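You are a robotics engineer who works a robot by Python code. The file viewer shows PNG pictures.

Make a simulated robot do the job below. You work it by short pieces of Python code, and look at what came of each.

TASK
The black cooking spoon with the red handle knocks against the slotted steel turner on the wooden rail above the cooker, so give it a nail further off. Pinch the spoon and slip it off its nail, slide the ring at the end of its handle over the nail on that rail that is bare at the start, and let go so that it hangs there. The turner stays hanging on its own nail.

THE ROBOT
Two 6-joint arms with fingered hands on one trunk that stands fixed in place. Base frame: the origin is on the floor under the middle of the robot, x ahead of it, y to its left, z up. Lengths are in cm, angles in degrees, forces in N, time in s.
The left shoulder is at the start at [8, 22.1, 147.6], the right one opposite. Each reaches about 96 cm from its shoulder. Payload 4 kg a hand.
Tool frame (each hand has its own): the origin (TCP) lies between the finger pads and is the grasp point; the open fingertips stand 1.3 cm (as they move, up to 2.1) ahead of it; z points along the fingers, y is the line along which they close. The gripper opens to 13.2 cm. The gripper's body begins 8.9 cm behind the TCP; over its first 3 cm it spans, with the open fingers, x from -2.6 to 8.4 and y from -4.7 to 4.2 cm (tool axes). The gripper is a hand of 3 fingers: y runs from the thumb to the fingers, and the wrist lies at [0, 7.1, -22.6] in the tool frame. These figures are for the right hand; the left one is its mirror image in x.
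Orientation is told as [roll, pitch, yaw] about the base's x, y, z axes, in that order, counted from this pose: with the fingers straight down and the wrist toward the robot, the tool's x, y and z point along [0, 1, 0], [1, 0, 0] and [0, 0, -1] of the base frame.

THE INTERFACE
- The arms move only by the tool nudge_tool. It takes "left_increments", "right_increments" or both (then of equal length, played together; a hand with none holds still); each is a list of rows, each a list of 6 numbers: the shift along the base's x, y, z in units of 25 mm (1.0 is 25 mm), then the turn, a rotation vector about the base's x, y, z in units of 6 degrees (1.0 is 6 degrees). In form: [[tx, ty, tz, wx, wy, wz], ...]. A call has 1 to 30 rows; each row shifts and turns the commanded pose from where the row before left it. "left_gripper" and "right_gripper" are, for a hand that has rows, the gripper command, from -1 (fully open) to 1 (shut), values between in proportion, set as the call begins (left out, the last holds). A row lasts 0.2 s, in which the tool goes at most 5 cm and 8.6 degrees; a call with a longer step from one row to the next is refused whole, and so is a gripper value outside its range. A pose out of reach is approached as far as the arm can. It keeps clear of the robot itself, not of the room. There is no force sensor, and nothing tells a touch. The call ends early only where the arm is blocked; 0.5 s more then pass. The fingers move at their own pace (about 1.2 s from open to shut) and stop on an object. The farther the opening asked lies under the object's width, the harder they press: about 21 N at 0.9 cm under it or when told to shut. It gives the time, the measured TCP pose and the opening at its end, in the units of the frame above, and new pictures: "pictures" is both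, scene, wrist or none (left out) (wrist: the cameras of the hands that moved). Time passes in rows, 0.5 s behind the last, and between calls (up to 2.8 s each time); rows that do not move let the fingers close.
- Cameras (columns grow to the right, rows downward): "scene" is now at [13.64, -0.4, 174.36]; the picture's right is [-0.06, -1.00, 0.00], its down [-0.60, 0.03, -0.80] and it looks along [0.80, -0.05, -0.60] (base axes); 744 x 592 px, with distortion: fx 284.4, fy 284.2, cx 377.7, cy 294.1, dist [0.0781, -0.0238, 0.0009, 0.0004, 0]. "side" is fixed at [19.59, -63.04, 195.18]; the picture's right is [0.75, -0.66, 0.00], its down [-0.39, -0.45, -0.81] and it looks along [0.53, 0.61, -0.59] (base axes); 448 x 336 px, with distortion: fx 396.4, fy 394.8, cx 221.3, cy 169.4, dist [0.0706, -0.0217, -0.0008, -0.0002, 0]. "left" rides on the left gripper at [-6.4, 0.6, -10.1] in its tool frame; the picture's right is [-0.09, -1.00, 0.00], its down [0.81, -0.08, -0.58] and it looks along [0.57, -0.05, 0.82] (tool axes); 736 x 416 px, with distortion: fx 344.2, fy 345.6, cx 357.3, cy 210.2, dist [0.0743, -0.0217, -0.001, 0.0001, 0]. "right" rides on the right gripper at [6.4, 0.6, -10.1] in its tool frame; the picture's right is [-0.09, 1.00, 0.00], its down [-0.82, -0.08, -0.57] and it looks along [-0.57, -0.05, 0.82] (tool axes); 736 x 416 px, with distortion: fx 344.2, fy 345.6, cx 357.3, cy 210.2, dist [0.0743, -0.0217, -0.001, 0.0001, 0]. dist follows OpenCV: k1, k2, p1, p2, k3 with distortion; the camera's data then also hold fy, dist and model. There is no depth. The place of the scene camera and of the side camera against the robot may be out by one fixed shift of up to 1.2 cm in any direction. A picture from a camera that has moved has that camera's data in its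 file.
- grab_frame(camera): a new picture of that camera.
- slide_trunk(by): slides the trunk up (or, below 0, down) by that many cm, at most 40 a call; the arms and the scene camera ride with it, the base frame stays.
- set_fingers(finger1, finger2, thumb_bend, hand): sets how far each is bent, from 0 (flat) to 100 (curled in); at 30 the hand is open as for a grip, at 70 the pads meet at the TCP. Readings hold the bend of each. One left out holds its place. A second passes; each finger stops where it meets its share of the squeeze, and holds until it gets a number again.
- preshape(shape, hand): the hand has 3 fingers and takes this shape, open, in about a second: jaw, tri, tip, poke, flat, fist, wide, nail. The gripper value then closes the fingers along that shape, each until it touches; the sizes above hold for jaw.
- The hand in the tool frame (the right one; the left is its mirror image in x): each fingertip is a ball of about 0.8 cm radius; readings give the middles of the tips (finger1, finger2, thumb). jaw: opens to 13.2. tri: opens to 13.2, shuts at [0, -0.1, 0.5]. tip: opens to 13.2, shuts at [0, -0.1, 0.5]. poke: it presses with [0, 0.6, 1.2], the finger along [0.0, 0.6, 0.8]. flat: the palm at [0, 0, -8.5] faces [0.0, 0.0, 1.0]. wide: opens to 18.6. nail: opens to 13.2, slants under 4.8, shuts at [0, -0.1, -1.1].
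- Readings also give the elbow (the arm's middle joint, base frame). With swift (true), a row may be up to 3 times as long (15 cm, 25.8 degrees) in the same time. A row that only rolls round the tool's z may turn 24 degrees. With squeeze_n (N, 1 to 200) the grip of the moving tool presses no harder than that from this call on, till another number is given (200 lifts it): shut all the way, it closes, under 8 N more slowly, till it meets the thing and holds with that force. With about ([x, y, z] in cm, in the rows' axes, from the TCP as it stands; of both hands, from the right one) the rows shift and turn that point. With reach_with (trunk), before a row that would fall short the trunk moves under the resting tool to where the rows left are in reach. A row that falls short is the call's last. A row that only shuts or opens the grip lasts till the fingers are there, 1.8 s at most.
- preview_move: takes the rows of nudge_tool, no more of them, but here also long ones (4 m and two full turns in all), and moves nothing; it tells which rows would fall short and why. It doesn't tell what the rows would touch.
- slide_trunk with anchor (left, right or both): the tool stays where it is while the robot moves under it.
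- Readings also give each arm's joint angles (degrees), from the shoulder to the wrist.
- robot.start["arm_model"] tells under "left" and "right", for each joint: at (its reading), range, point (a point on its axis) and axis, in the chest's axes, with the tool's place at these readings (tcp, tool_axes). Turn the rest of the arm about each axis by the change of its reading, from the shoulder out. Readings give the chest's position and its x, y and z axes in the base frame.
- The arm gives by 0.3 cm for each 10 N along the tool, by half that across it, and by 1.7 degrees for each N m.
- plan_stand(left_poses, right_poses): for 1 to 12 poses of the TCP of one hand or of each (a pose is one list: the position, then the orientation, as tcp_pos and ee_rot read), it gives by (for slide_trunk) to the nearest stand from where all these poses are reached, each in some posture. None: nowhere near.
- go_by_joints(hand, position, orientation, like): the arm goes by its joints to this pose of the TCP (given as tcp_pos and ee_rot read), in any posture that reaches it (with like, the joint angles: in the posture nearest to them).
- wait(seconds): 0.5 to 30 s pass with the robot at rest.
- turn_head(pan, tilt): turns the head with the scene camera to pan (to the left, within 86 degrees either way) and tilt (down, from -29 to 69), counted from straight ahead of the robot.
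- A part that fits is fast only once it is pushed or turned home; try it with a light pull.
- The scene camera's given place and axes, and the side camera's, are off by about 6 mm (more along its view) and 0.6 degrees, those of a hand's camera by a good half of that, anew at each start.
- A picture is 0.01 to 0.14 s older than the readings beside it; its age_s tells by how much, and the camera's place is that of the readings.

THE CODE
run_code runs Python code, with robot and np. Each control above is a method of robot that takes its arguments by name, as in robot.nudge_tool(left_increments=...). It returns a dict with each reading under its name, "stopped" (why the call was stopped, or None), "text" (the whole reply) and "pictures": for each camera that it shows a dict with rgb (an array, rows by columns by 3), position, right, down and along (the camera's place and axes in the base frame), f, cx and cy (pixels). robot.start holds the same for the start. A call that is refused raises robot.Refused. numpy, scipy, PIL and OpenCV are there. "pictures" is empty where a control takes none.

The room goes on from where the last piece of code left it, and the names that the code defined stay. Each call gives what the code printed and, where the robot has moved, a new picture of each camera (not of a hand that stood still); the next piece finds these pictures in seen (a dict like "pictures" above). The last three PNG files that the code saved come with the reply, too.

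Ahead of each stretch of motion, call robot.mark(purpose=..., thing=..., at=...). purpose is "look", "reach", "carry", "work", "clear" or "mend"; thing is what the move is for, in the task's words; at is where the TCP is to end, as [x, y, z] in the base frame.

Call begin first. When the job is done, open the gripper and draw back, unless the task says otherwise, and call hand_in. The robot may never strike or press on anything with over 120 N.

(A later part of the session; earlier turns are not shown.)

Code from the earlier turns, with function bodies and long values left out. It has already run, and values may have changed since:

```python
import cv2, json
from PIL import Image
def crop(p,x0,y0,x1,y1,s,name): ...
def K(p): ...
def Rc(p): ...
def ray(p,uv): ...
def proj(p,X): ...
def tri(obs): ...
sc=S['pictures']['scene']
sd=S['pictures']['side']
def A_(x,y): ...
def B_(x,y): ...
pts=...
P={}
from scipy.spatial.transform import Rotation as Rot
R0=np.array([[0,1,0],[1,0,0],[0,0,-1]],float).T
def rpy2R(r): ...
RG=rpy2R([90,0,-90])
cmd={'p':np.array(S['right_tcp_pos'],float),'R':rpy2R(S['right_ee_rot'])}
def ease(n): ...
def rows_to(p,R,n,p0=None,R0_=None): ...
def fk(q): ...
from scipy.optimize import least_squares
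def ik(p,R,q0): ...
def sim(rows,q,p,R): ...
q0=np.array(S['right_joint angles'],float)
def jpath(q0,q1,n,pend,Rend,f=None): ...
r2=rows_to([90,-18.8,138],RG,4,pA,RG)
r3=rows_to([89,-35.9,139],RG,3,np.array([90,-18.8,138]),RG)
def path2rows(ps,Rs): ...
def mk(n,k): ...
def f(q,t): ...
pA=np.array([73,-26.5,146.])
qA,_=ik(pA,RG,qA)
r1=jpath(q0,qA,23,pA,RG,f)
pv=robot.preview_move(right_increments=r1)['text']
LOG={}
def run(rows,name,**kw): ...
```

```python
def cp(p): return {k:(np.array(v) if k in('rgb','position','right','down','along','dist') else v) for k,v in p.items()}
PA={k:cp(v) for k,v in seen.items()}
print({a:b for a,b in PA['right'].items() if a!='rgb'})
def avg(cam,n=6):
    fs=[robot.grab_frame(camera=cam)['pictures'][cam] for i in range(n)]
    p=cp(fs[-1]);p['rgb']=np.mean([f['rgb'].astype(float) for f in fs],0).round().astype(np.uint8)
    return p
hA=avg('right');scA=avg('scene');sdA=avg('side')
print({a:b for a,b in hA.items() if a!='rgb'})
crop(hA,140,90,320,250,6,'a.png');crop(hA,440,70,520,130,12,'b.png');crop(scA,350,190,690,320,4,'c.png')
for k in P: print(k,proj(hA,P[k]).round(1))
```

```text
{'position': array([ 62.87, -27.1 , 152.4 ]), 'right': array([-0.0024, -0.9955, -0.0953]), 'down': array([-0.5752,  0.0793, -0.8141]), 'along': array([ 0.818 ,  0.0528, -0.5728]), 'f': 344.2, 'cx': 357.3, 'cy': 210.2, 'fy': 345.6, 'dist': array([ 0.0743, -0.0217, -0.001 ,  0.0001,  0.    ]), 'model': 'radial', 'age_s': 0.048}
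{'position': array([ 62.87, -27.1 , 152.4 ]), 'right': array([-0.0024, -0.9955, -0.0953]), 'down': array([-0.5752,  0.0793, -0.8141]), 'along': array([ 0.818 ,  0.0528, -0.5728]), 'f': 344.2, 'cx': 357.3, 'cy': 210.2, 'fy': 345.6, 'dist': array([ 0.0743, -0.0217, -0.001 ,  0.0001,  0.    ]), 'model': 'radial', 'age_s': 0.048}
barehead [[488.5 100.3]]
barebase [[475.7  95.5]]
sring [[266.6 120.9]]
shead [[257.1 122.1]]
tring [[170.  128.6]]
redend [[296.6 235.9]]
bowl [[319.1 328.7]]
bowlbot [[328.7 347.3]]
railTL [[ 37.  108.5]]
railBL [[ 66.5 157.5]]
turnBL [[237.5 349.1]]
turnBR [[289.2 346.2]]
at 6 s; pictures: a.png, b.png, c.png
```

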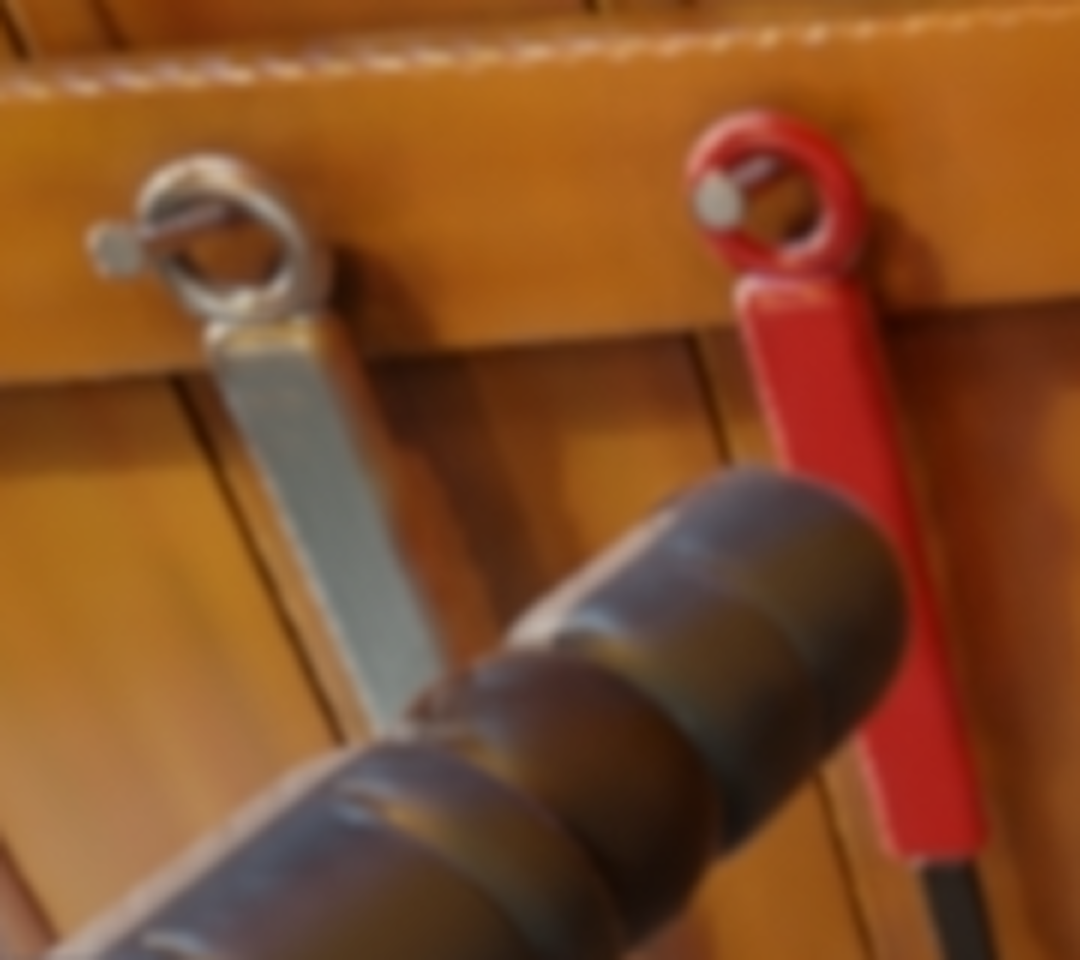

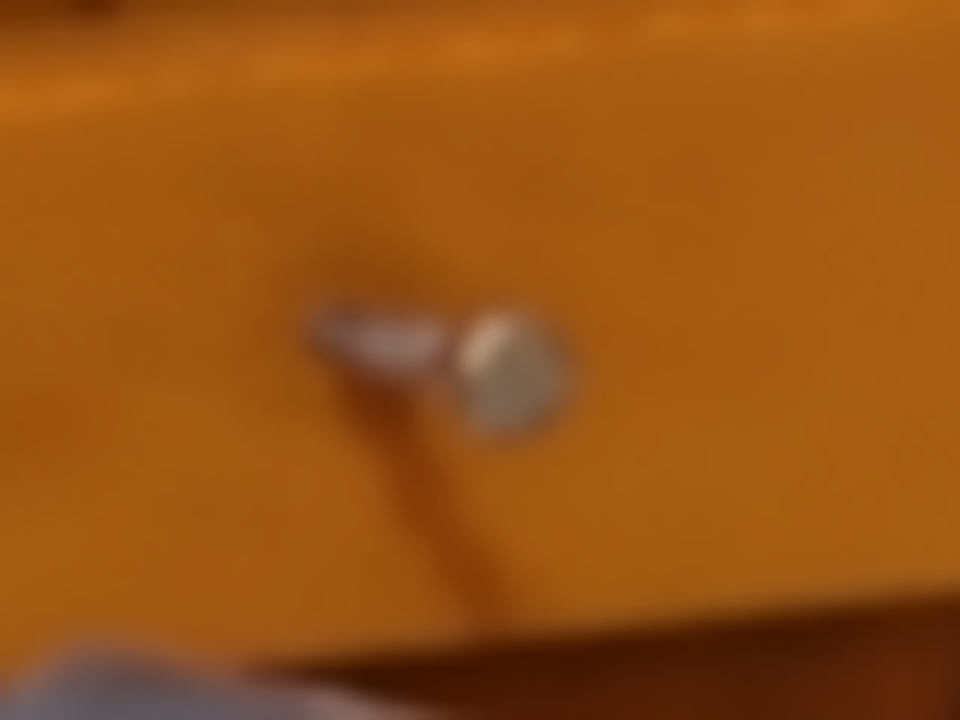

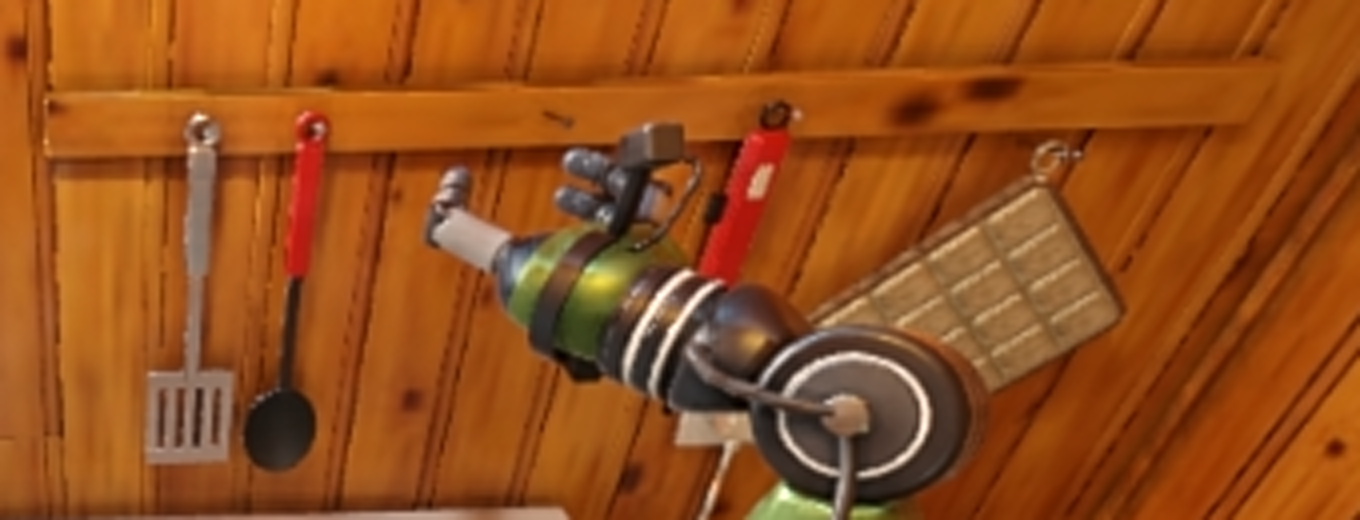

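```python
pB=np.array([82,-21.5,141.5])
t=dict(hA);t['position']=hA['position']+(pB-pA)
for k in ('barehead','barebase','shead','sring','tring'): print(k,proj(t,P[k]).round(0))
robot.mark(purpose='reach',thing='black cooking spoon with the red handle',at=pB.tolist())
r=run(rows_to(pB,RG,6),'B')
hB=avg('right',4);scB=avg('scene',4);sdB=avg('side',4)
print({a:b for a,b in hB.items() if a!='rgb'})
```

```text
barehead [[695.  46.]]
barebase [[636.  48.]]
shead [[293.  90.]]
sring [[303.  92.]]
tring [[153. 104.]]
stopped None cmd [ 82.  -21.5 141.5]
t 7.7
right_tcp_pos [81.85, -21.59, 141.52]
right_ee_rot [90.0, 0.2, -90.1]
right_finger_gap 5.06
right_fingertips [[1.23, 3.22, 0.45], [-1.23, 3.34, 0.57], [0.02, -3.42, 0.39]]
right_bend [55.0, 55.0, 55.0]
right_joint angles [7.4, 35.8, 0.0, 101.0, -123.8, 62.1, -124.6]
chest position [0.52, 0.11, 147.65]
{'position': array([ 71.73, -22.06, 147.96]), 'right': array([-0.0029, -0.9955, -0.0953]), 'down': array([-0.5749,  0.0796, -0.8144]), 'along': array([ 0.8182,  0.0525, -0.5725]), 'f': 344.2, 'cx': 357.3, 'cy': 210.2, 'fy': 345.6, 'dist': array([ 0.0743, -0.0217, -0.001 ,  0.0001,  0.    ]), 'model': 'radial', 'age_s': 0.028}
at 8 s; pictures: scene, right, side
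```

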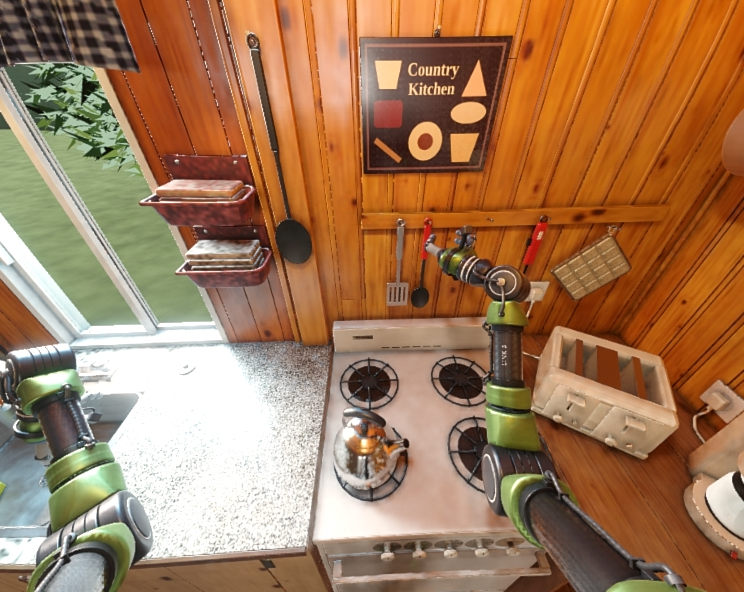

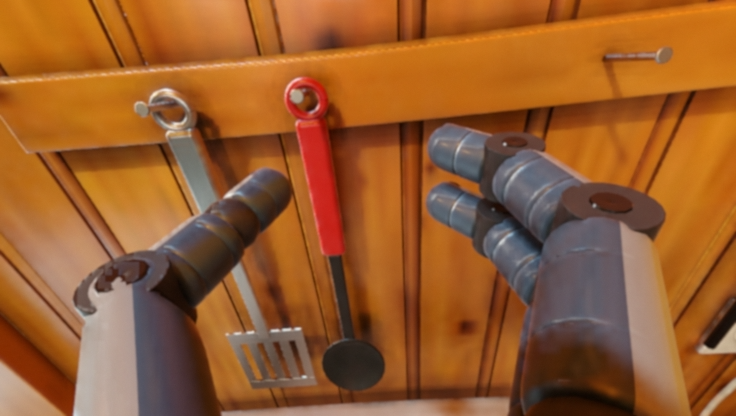

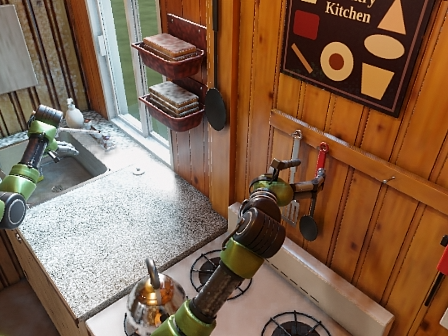

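```python
crop(hB,120,60,360,270,5,'a.png');crop(hB,590,30,690,80,10,'b.png');crop(hB,200,230,400,400,5,'c.png')
```

```text
at 8 s; pictures: a.png, b.png, c.png
```

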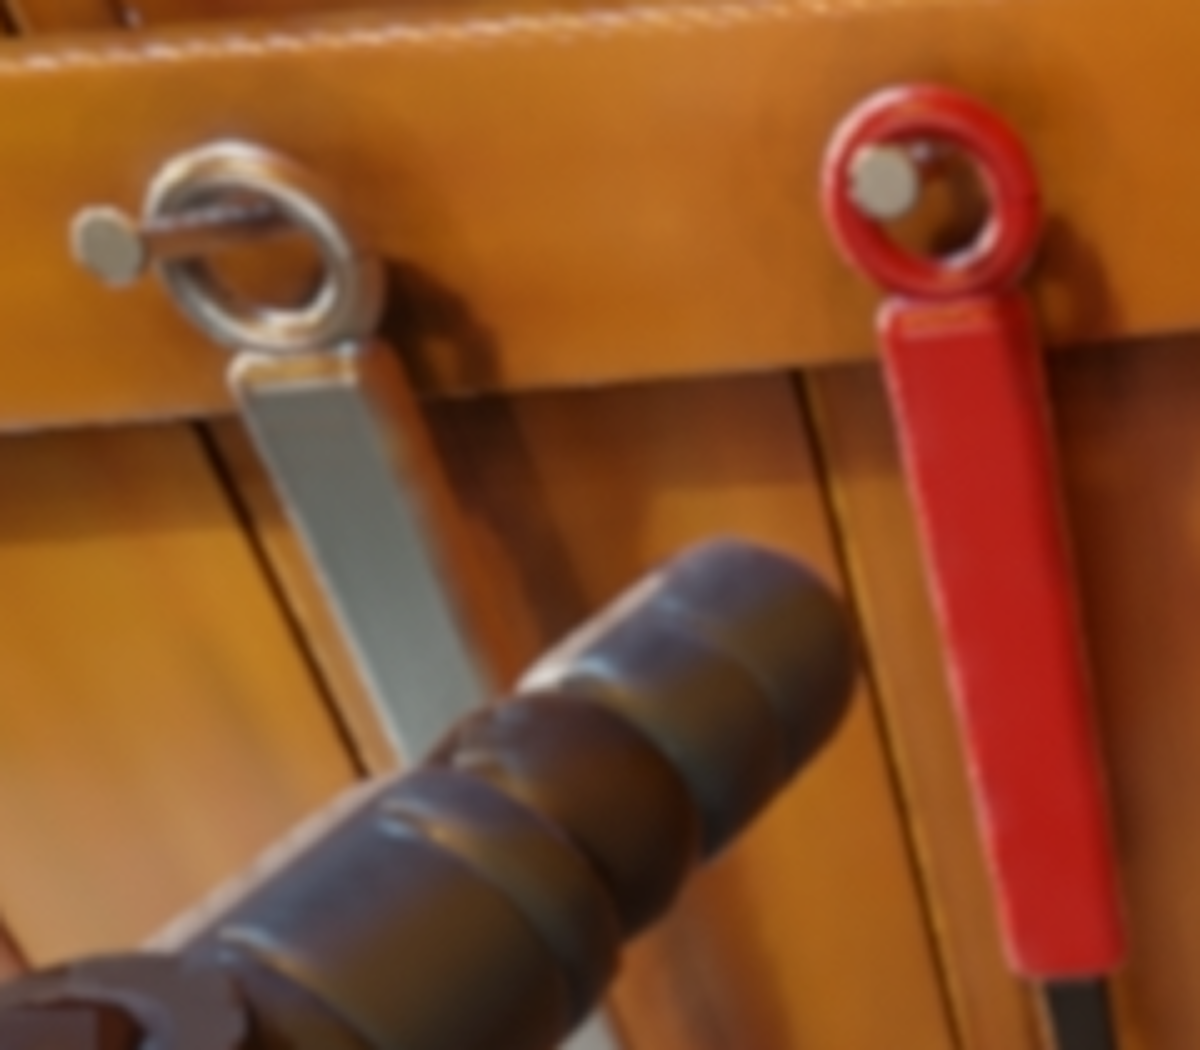

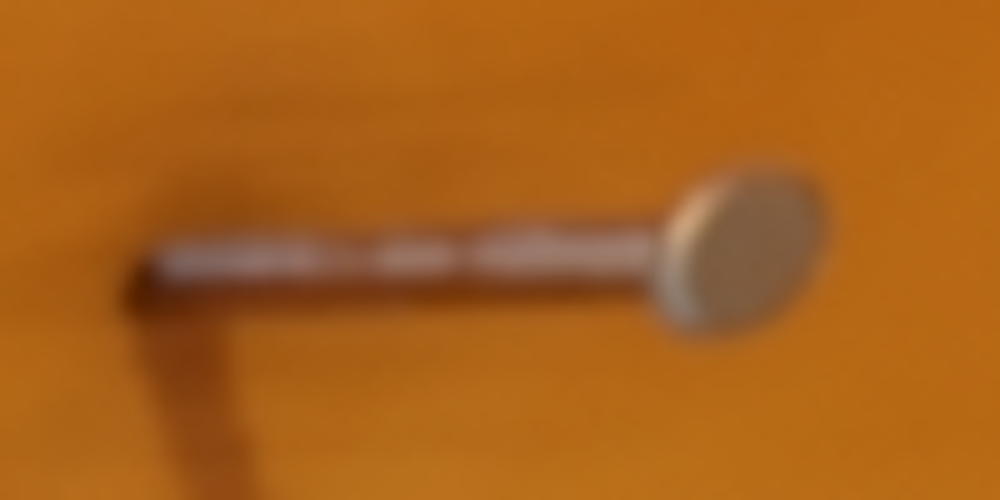

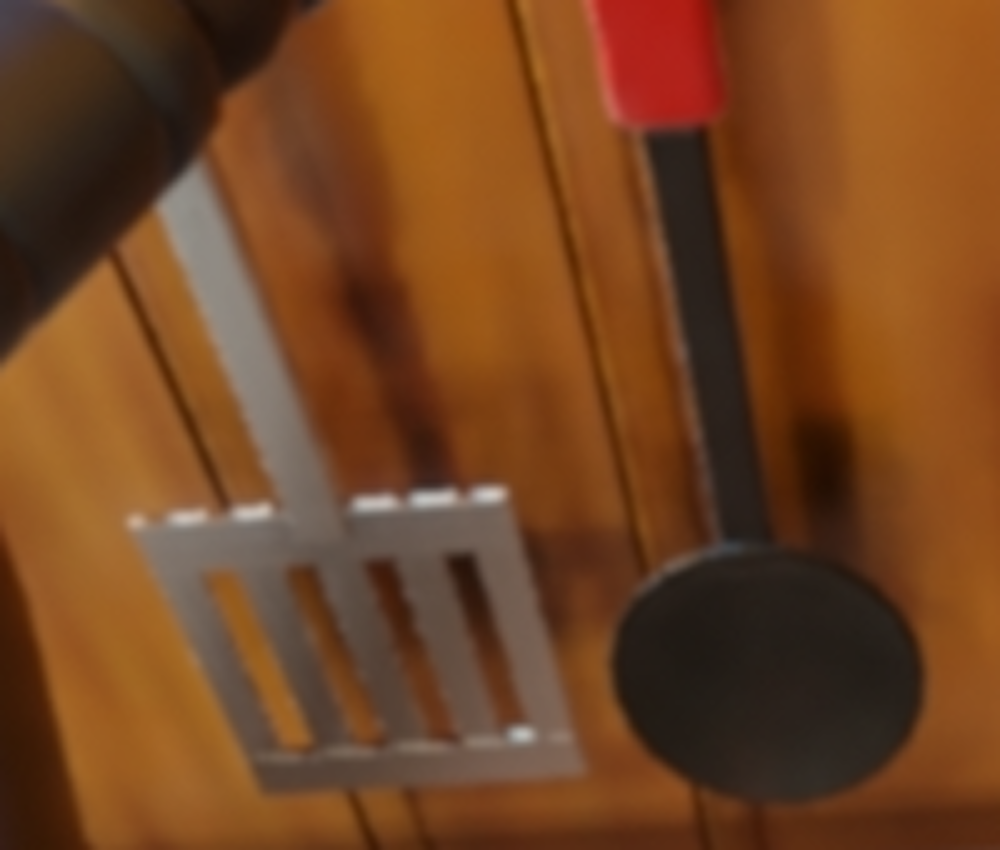

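```python
def C_(x0,y0,s): return lambda x,y:(x0+(x+.5)/s-.5,y0+(y+.5)/s-.5)
views={'sc':(sc,'sc'),'sd':(sd,'sd'),'A':(hA,'h'),'B':(hB,'h')}
OBS=[]
for k,(a,b) in pts.items():
    if k in('bowlbot',): continue
    w={'redend':1.,'railTL':.8,'railBL':.8,'barebase':.7,'bowl':1.,'shead':.6}.get(k,.4)
    OBS+= [('sc',k,A_(*a),w),('sd',k,B_(*b),w)]
a=C_(140,90,6);b=C_(440,70,12)
OBS+=[('A','shead',a(718,202),.4),('A','sring',a(776,196),.5),('A','thead',a(115,250),.4),('A','tring',a(234,238),.6),('A','redend',a(940,858),.8),
('A','barehead',b(511,376),.4),('A','barebase',b(330,330),.8),('A','railTL',(48,112),1.5),('A','railBL',(77,159),1.5),('A','turnBL',(240,343),1.2),('A','turnBR',(291,340),1.2),('A','bowl',(319,322.5),1)]
a=C_(120,60,5);b=C_(590,30,10);c=C_(200,230,5)
OBS+=[('B','shead',a(884,183),.4),('B','sring',a(934,194),.5),('B','thead',a(108,245),.4),('B','tring',a(264,250),.6),('B','redend',a(1066,976),.8),
('B','barehead',b(745,250),.4),('B','barebase',b(160,280),1.),('B','railBL',(27,153),1.5),('B','turnBL',c(266,795),.8),('B','turnBR',c(586,772),.8),('B','bowl',c(768,672),1)]
def adj(p,e,e2=None):
    q=dict(p);R=Rc(p);q['position']=p['position']+R@e[:3];R=R@Rot.from_rotvec(np.radians(e[3:])).as_matrix()
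    if e2 is not None:
        q['position']=q['position']+e2[:3];R=Rot.from_rotvec(np.radians(e2[3:])).as_matrix()@R
    q['right'],q['down'],q['along']=R.T;return q
def BA(OBS,views,extra=None,verbose=True):
    names=sorted({o[1] for o in OBS});hv=[v for v in views if views[v][1]=='h']
    X0=[tri([(views[o[0]][0],o[2]) for o in OBS if o[1]==n])[0] for n in names]
    x0=np.r_[np.zeros(18+6*len(hv)),np.ravel(X0)]
    def unpack(x):
        E={'h':x[:6],'sc':x[6:12],'sd':x[12:18]}
        cams={v:adj(p,E[g],x[18+6*hv.index(v):24+6*hv.index(v)] if g=='h' else None) for v,(p,g) in views.items()}
        return E,cams,dict(zip(names,x[18+6*len(hv):].reshape(-1,3)))
    def res(x):
        E,cams,X=unpack(x);r=[]
        for v in views:
            ob=[o for o in OBS if o[0]==v]
            if ob: r+=list(((proj(cams[v],[X[o[1]] for o in ob])-np.array([o[2] for o in ob]))/np.array([o[3] for o in ob])[:,None]).ravel())
        r+=list(E['h']/[.25,.25,.3,.3,.3,.3])+list(E['sc']/[.7,.7,.9,.5,.5,.5])+list(E['sd']/[.7,.7,.9,.5,.5,.5])
        r+=list(x[18:18+6*len(hv)]/np.tile([.05,.05,.05,.08,.08,.08],len(hv)))
        if extra: r+=list(extra(E,cams,X))
        return np.array(r)
    s=least_squares(res,x0);E,cams,X=unpack(s.x);sd_=np.sqrt(np.diag(np.linalg.inv(s.jac.T@s.jac)))
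    if verbose:
        print('cost',s.cost,len(s.fun)-len(x0));print({k:v.round(2) for k,v in E.items()})
        for i,n in enumerate(names): print(n,X[n].round(2),sd_[18+6*len(hv)+3*i:][:3].round(2))
    return E,cams,X
E,cams,X=BA(OBS,views)
for o in OBS:
    e=proj(cams[o[0]],X[o[1]])[0]-o[2]
    if np.linalg.norm(e)>1.5*o[3]: print(o[0],o[1],e.round(1))
def tcpR(r): return np.array(r['right_tcp_pos']),rpy2R(r['right_ee_rot'])
p,R=tcpR(LOG['B'])
im=cv2.resize(hB['rgb'],None,fx=2,fy=2,interpolation=cv2.INTER_CUBIC)
for tp in LOG['B']['right_fingertips']:
    c0=p+R@np.array(tp);d=c0-cams['B']['position'];d/=np.linalg.norm(d);u=np.cross(d,[0,0,1]);u/=np.linalg.norm(u);w=np.cross(d,u)
    uv=proj(cams['B'],[c0+.8*(u*np.cos(t)+w*np.sin(t)) for t in np.linspace(0,6.28,40)])
    for q in uv: cv2.circle(im,tuple(np.round(q*2+.5).astype(int)),1,(0,255,0),-1)
Image.fromarray(im).save('a.png')
```

```text
cost 10.928497958739584 54
{'h': array([ 0.01,  0.  ,  0.01, -0.11,  0.19,  0.09]), 'sc': array([-0.34,  0.21, -0.07,  0.36, -0.28, -0.19]), 'sd': array([ 0.23, -0.09, -0.36, -0.3 ,  0.25,  0.2 ])}
barebase [ 93.69 -36.07 141.83] [0.37 0.28 0.3 ]
barehead [ 89.61 -36.05 142.79] [0.33 0.27 0.28]
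bowl [ 92.12 -18.56 114.22] [0.5  0.32 0.6 ]
railBL [ 93.58   0.63 139.36] [0.44 0.39 0.33]
railTL [ 93.52   0.39 143.86] [0.47 0.38 0.33]
redend [ 92.24 -18.46 129.41] [0.52 0.29 0.46]
shead [ 89.64 -18.53 142.76] [0.38 0.26 0.29]
sring [ 92.22 -18.57 141.84] [0.38 0.27 0.29]
thead [ 89.76 -10.42 142.75] [0.65 0.45 0.33]
tring [ 92.18 -10.62 141.87] [0.39 0.29 0.29]
turnBL [ 91.96  -7.22 111.25] [0.45 0.35 0.5 ]
turnBR [ 91.88 -14.26 111.32] [0.44 0.32 0.49]
at 8 s; pictures: a.png
```

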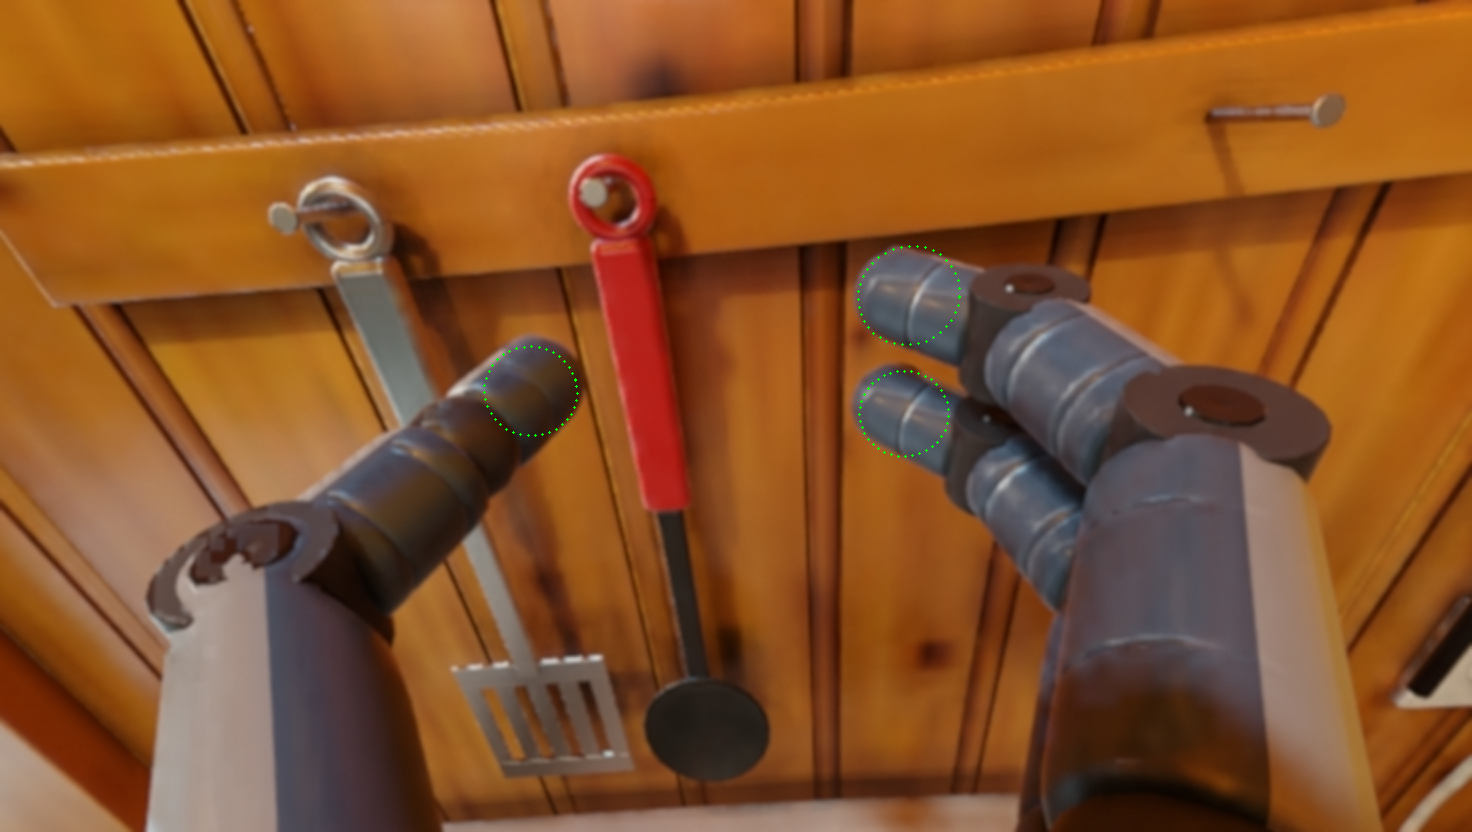

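```python
pC=np.array([89.3,-18.5,137.8])
robot.mark(purpose='reach',thing='black cooking spoon with the red handle',at=pC.tolist())
r=run(rows_to(pC,RG,7),'C')
hC=avg('right',4);scC=avg('scene',4);sdC=avg('side',4)
crop(hC,60,0,420,130,4,'a.png');crop(hC,260,0,460,400,3,'b.png');crop(sdC,260,100,448,260,6,'c.png')
```

```text
stopped None cmd [ 89.3 -18.5 137.8]
t 9.4
right_tcp_pos [89.17, -18.64, 137.84]
right_ee_rot [90.0, 0.3, -90.1]
right_finger_gap 5.06
right_fingertips [[1.23, 3.22, 0.45], [-1.23, 3.34, 0.57], [0.02, -3.42, 0.39]]
right_bend [55.0, 55.0, 55.0]
right_joint angles [3.7, 41.6, 0.0, 82.4, -120.2, 52.9, -135.8]
chest position [0.47, 0.23, 147.57]
at 9 s; pictures: scene, right, side, a.png, b.png, c.png
```

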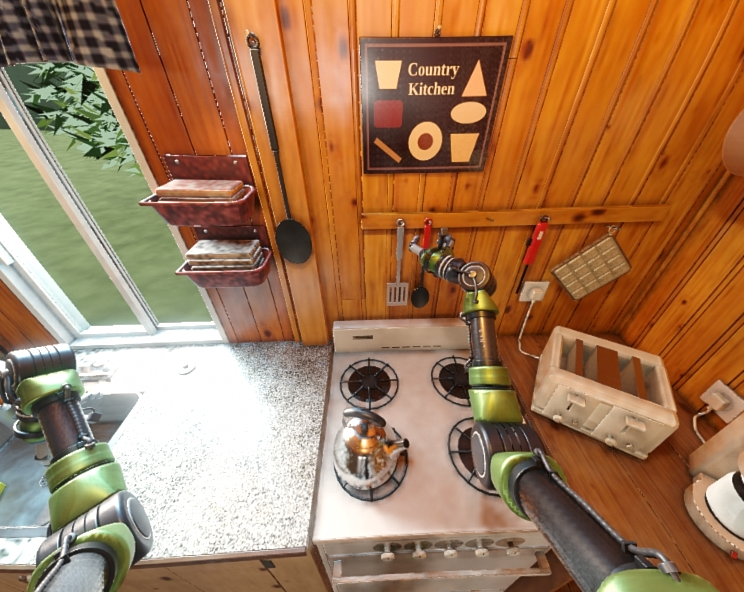

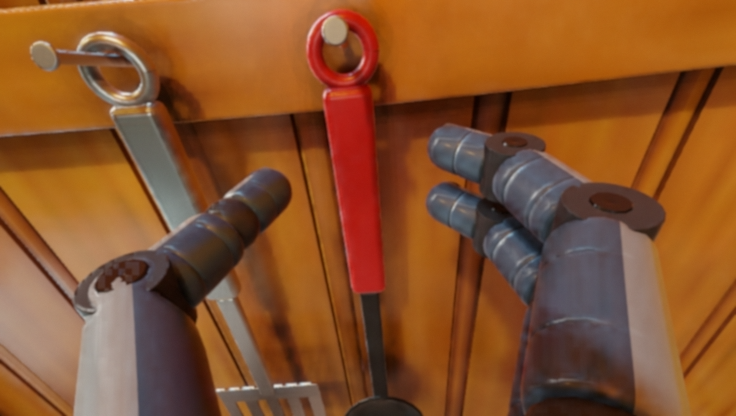

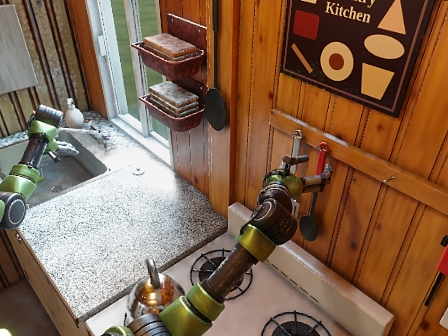

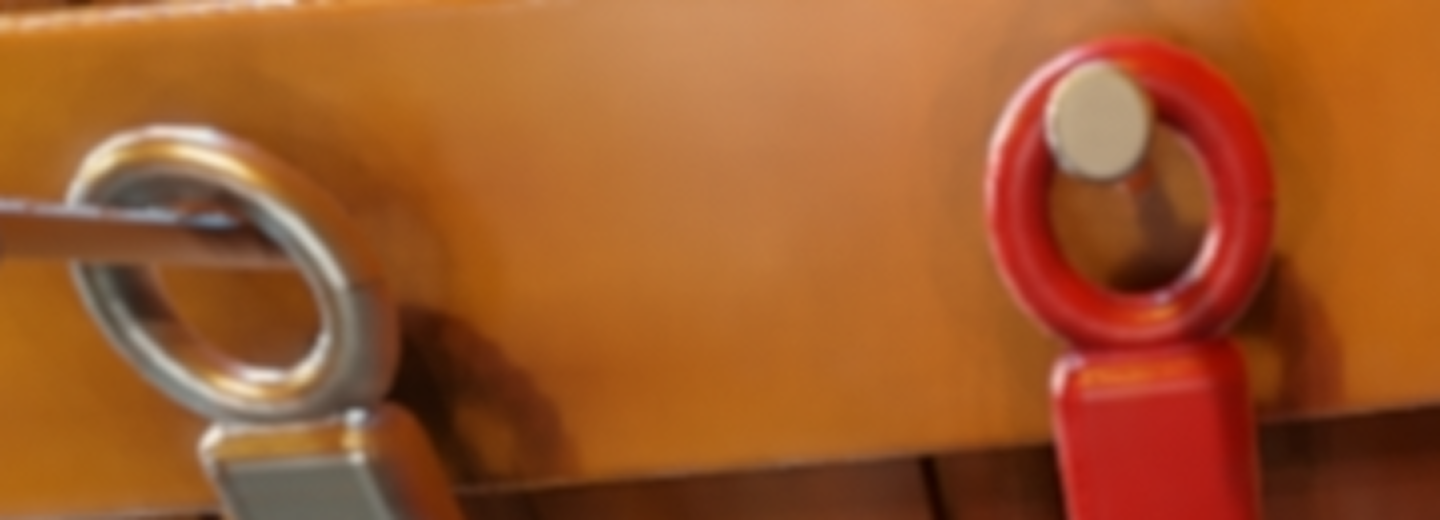

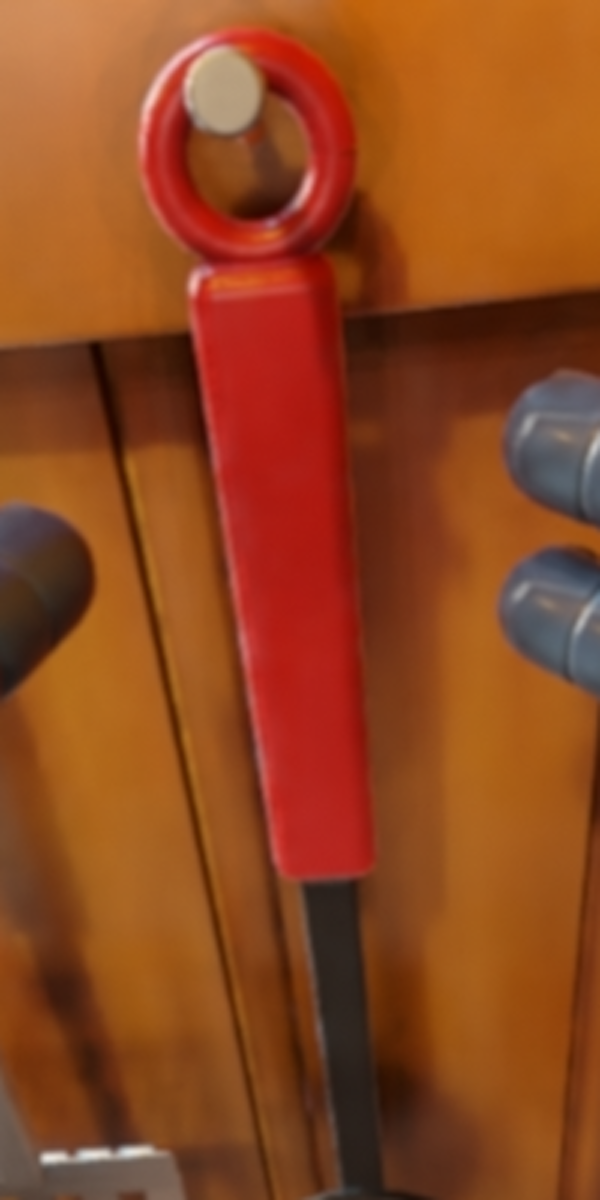

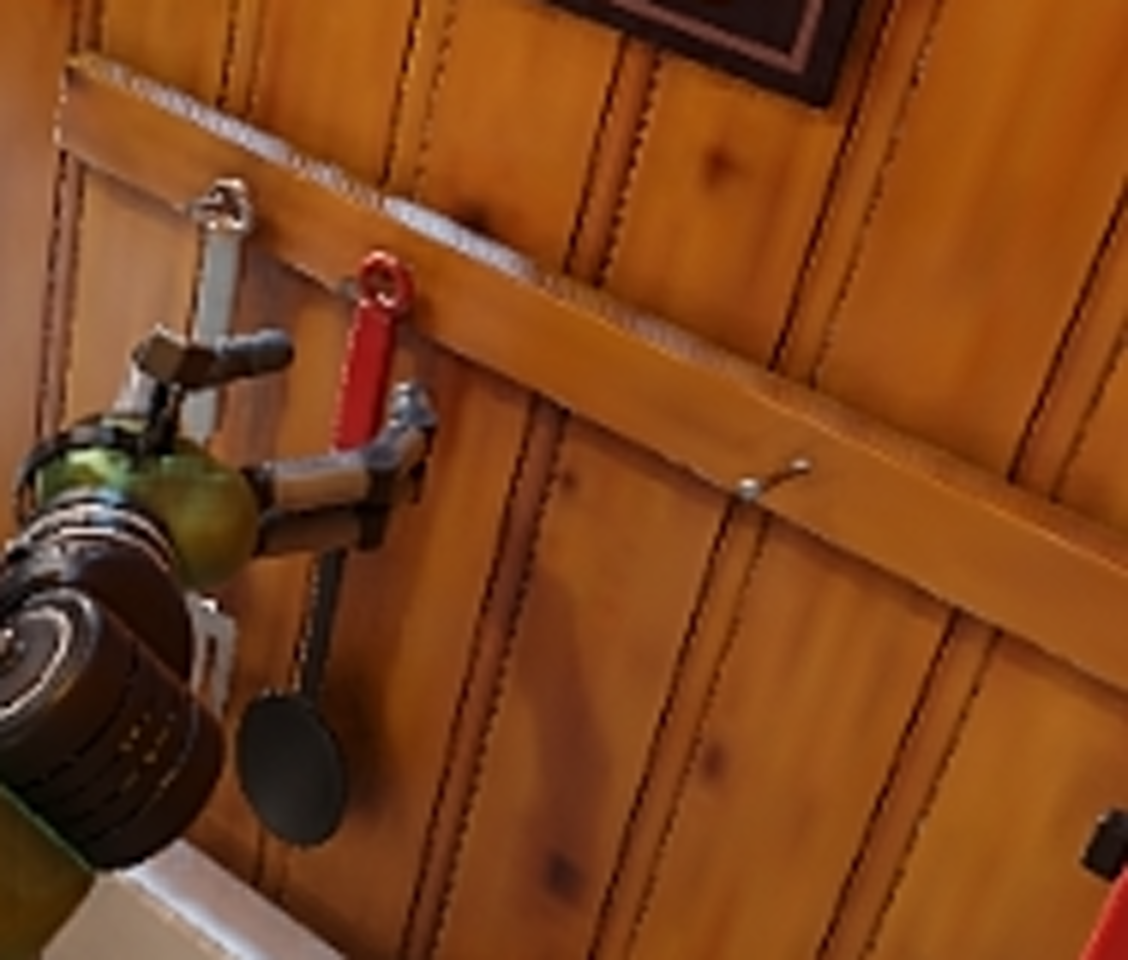

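```python
views['C']=(hC,'h')
a=C_(60,0,4);b=C_(260,0,3)
OBS+=[('C','shead',a(1099,122),.4),('C','sring',a(1132,197),.7),('C','thead',(43,55.5),.7),('C','tring',a(236,276),1.),('C','redend',b(328,880),.8)]
pC_,RC_=tcpR(LOG['C'])
tips=[pC_+RC_@np.array(t) for t in ([1.2,3.3,.51],[-1.2,3.3,.51],[0,-3.4,.42])]
def extra(E,cams,X):
    r=list(((proj(cams['sd'],[tips[0],tips[2]])-np.array([B_(407,399),B_(274,351)]))/.7).ravel())
    r+=list(((proj(cams['C'],tips)-np.array([(454.5,148.5),(450,205),(267,192)]))/2.5).ravel())
    return r
E,cams,X=BA(OBS,views,extra)
print(np.round(extra(E,cams,X),1))
for o in OBS:
    e=proj(cams[o[0]],X[o[1]])[0]-o[2]
    if np.linalg.norm(e)>1.5*o[3]: print(o[0],o[1],e.round(1))
def onx(p,uv,x):
    o,d=ray(p,uv);return o+d*(x-o[0])/d[0]
xr=X['sring'][0]
for n,uv in {'outL':a(985,205),'outR':a(1279,195),'outT':a(1125,33),'outB':a(1140,355),'inL':a(1050,205),'inR':a(1213,200),'inB':a(1135,294),'hL':b(212,450),'hR':b(352,450)}.items(): print(n,onx(cams['C'],uv,xr).round(2))
for n,uv in {'L':a(1045,125),'R':a(1153,120),'T':a(1098,62),'B':a(1100,183)}.items(): print('head',n,onx(cams['C'],uv,X['shead'][0]).round(2))
```

```text
cost 14.56977425733367 74
{'h': array([-0.1 ,  0.09, -0.12, -0.04,  0.09,  0.05]), 'sc': array([-0.38,  0.24, -0.1 ,  0.39, -0.32, -0.2 ]), 'sd': array([ 0.07, -0.06, -0.22, -0.26,  0.23,  0.14])}
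barebase [ 93.49 -35.88 141.92] [0.22 0.11 0.12]
barehead [ 89.42 -35.87 142.87] [0.16 0.09 0.11]
bowl [ 91.95 -18.41 114.36] [0.38 0.15 0.5 ]
railBL [ 93.34   0.73 139.46] [0.3  0.26 0.17]
railTL [ 93.27   0.5  143.96] [0.33 0.26 0.17]
redend [ 91.67 -18.41 129.83] [0.25 0.07 0.23]
shead [ 89.35 -18.41 142.88] [0.16 0.05 0.08]
sring [ 92.   -18.43 141.94] [0.18 0.06 0.09]
thead [ 89.41 -10.39 142.87] [0.17 0.1  0.09]
tring [ 92.04 -10.47 141.93] [0.2  0.11 0.1 ]
turnBL [ 91.77  -7.09 111.41] [0.28 0.18 0.36]
turnBR [ 91.7  -14.12 111.47] [0.27 0.15 0.35]
[ 0.2  0.3 -0.9  0.4 -0.1 -0.8 -0.2  0.1  0.2  0.5]
sd tring [0.7 0.1]
outL [ 92.   -17.15 141.99]
outR [ 92.   -19.7  141.83]
outT [ 92.   -18.52 143.12]
outB [ 92.   -18.35 140.63]
inL [ 92.   -17.71 141.94]
inR [ 92.   -19.13 141.85]
inB [ 92.   -18.36 141.15]
hL [ 92.   -17.47 138.25]
hR [ 92.   -19.39 138.06]
head L [ 89.35 -18.04 142.9 ]
head R [ 89.35 -18.77 142.86]
head T [ 89.35 -18.45 143.22]
head B [ 89.35 -18.36 142.52]
at 9 s; pictures: none, as the robot has not moved
```

```python
pG=np.array([91.62,-18.35,137.7])
robot.mark(purpose='reach',thing='black cooking spoon with the red handle',at=pG.tolist())
r=run(rows_to(pG,RG,4),'G0')
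hG0=avg('right',2)
r=run([[0]*6]*4,'G',right_gripper=1,squeeze_n=14)
hG=avg('right',4);sdG=avg('side',4)
Image.fromarray(np.vstack([hG0['rgb'],hG['rgb']])).save('a.png')
crop(hG,260,0,460,300,4,'b.png');crop(sdG,260,100,448,260,6,'c.png')
```

```text
stopped None cmd [ 91.62 -18.35 137.7 ]
t 10.6
right_tcp_pos [91.47, -18.52, 137.84]
right_ee_rot [90.0, 0.3, -90.1]
right_finger_gap 5.06
right_fingertips [[1.23, 3.22, 0.45], [-1.23, 3.34, 0.57], [0.02, -3.42, 0.39]]
right_bend [55.0, 55.0, 55.0]
right_joint angles [3.3, 45.1, 0.0, 75.6, -118.2, 51.0, -139.2]
chest position [0.48, 0.23, 147.57]
stopped None cmd [ 91.62 -18.35 137.7 ]
t 13.0
right_tcp_pos [91.48, -18.52, 137.84]
right_ee_rot [89.9, 0.2, -90.1]
right_finger_gap 1.53
right_fingertips [[1.2, 1.74, 0.52], [-1.18, 1.83, 0.55], [0.0, -1.28, 0.39]]
right_bend [65.0, 64.0, 67.0]
right_joint angles [3.4, 45.1, 0.0, 75.6, -118.3, 51.1, -139.1]
chest position [0.47, 0.25, 147.57]
at 13 s; pictures: scene, right, side, a.png, b.png, c.png
```

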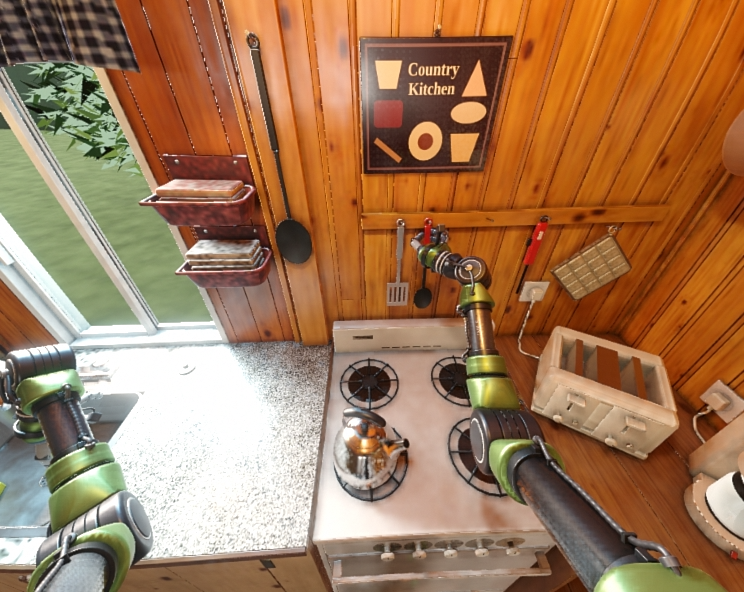

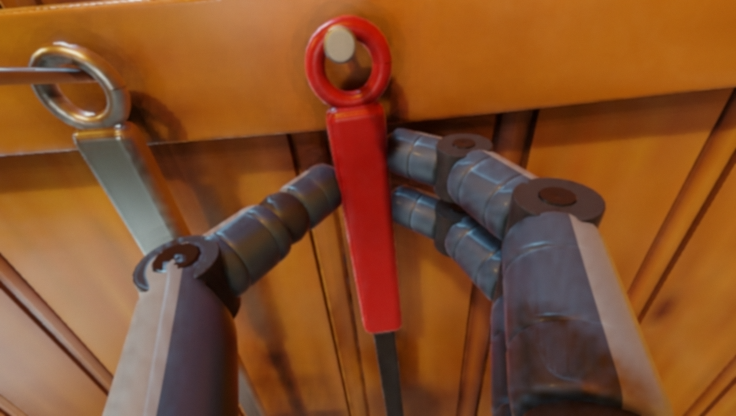

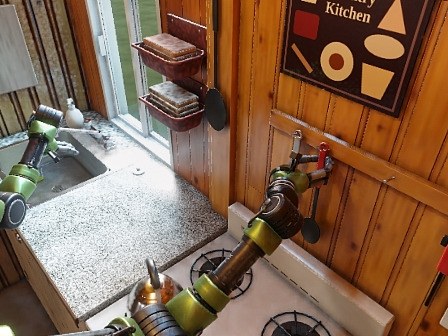

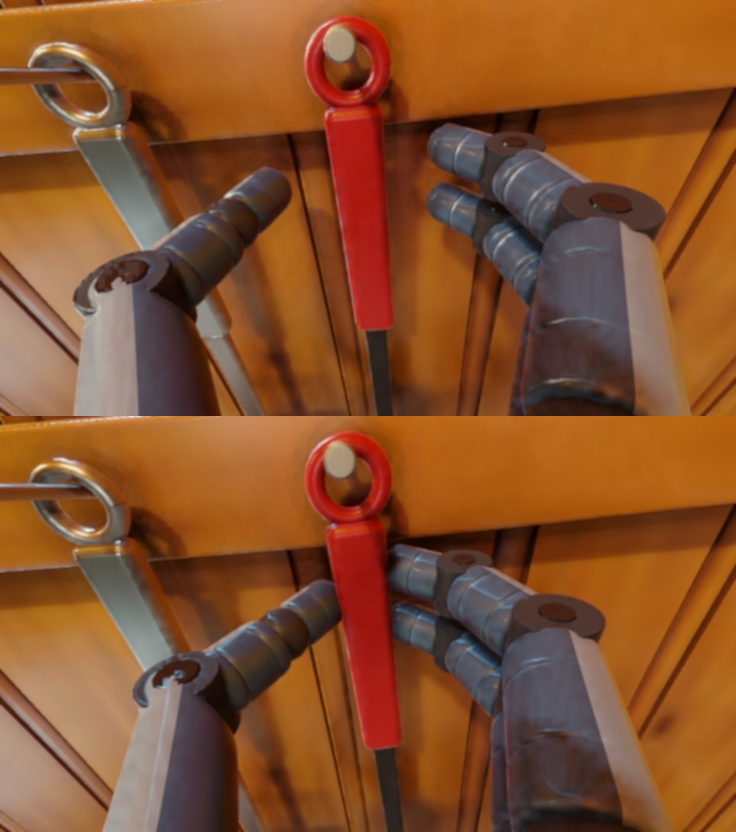

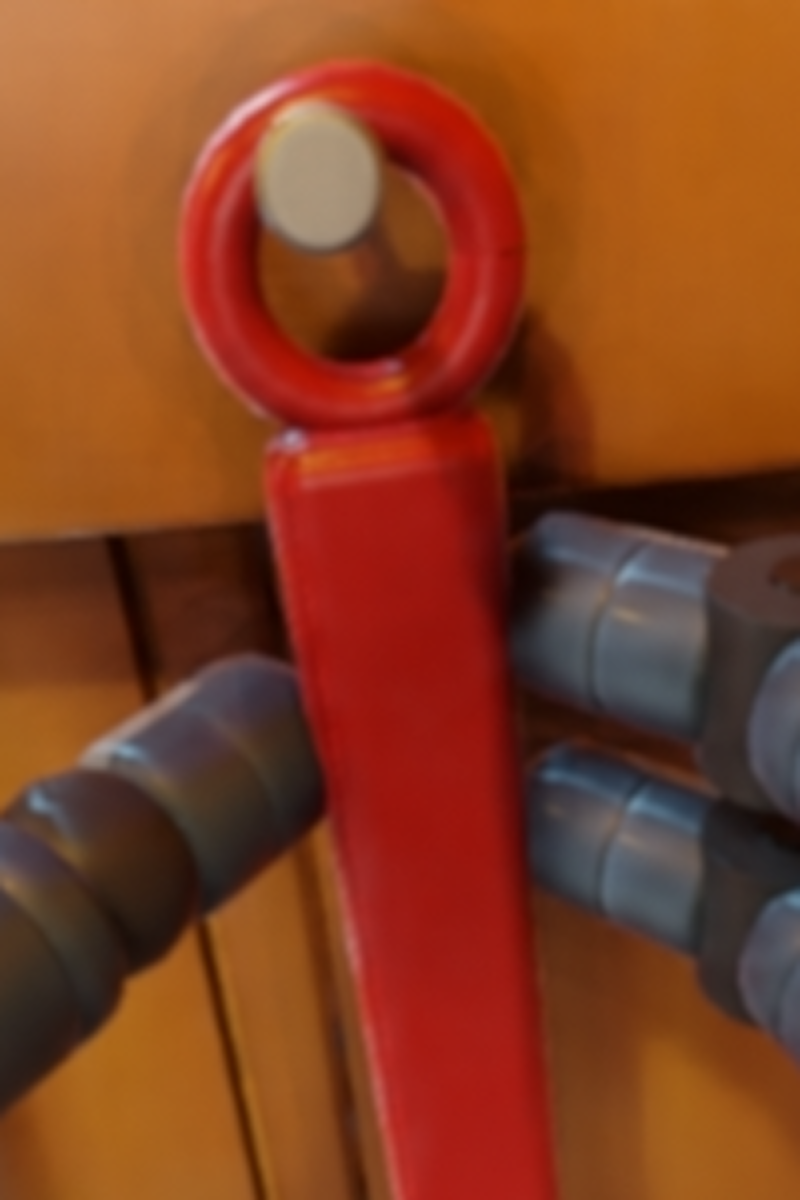

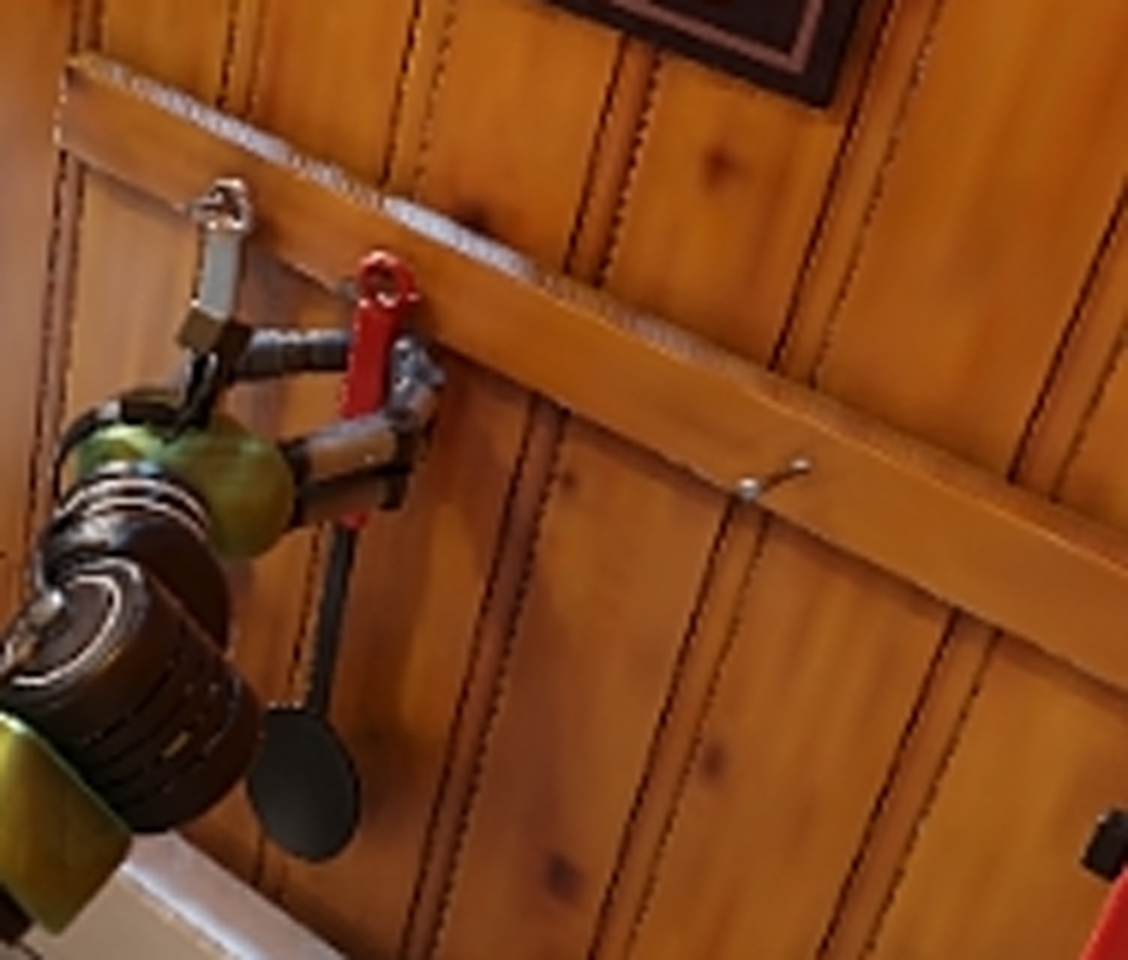

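```python
views['G']=(hG,'h')
b=C_(260,0,4)
OBS+=[('G','shead',b(319,176),.4)]
E,cams,X=BA(OBS,views,extra,verbose=False)
print({k:X[k].round(2) for k in ('shead','sring','barehead','barebase')})
ringG=onx(cams['G'],b(353,248),X['sring'][0]);print('ring',ringG.round(2),'inner bottom',onx(cams['G'],b(358,363),X['sring'][0]).round(2))
def via(wps):
    rows=[];p=cmd['p'].copy()
    for w in wps:
        rows.append(list(map(float,np.r_[(np.array(w)-p)/2.5,0,0,0])));p=np.array(w)
    return rows
dy=X['shead'][1]-ringG[1]; hz=X['shead'][2]-ringG[2]; hx=X['shead'][0]-ringG[0]
print(hx,dy,hz)
def onaxis(dx): return pG+np.array([dx,dy,hz+(hx-dx)*np.tan(np.radians(11))])
wps=[pG+[0,dy/2,0.22],onaxis(-0.1),onaxis(-0.6),onaxis(-1.3),onaxis(-2.0),onaxis(-2.7),onaxis(-3.4),onaxis(-4.0),onaxis(-4.4)]
print(np.round(wps,2))
robot.mark(purpose='carry',thing='black cooking spoon with the red handle',at=wps[-1].tolist())
r=run(via(wps),'O')
hO=avg('right',4);sdO=avg('side',4)
crop(hO,260,0,460,300,4,'b.png');crop(sdO,260,100,448,260,6,'c.png')
```

```text
{'shead': array([ 89.33, -18.41, 142.88]), 'sring': array([ 91.98, -18.44, 141.94]), 'barehead': array([ 89.4 , -35.86, 142.87]), 'barebase': array([ 93.46, -35.87, 141.92])}
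ring [ 91.98 -18.44 141.95] inner bottom [ 91.98 -18.39 141.15]
-2.6505663109657576 0.032602006782664006 0.9294350246942997
[[ 91.62 -18.33 137.92]
 [ 91.52 -18.32 138.13]
 [ 91.02 -18.32 138.23]
 [ 90.32 -18.32 138.37]
 [ 89.62 -18.32 138.5 ]
 [ 88.92 -18.32 138.64]
 [ 88.22 -18.32 138.78]
 [ 87.62 -18.32 138.89]
 [ 87.22 -18.32 138.97]]
stopped None cmd [ 87.22 -18.32 138.97]
t 15.4
right_tcp_pos [87.05, -18.37, 138.97]
right_ee_rot [89.9, 0.3, -90.1]
right_finger_gap 1.61
right_fingertips [[1.2, 1.74, 0.52], [-1.2, 1.69, 0.52], [-0.04, -1.43, 0.28]]
right_bend [65.0, 65.0, 66.0]
right_joint angles [3.6, 39.6, 0.0, 88.5, -122.9, 55.0, -131.3]
chest position [0.46, 0.23, 147.57]
at 15 s; pictures: scene, right, side, b.png, c.png
```

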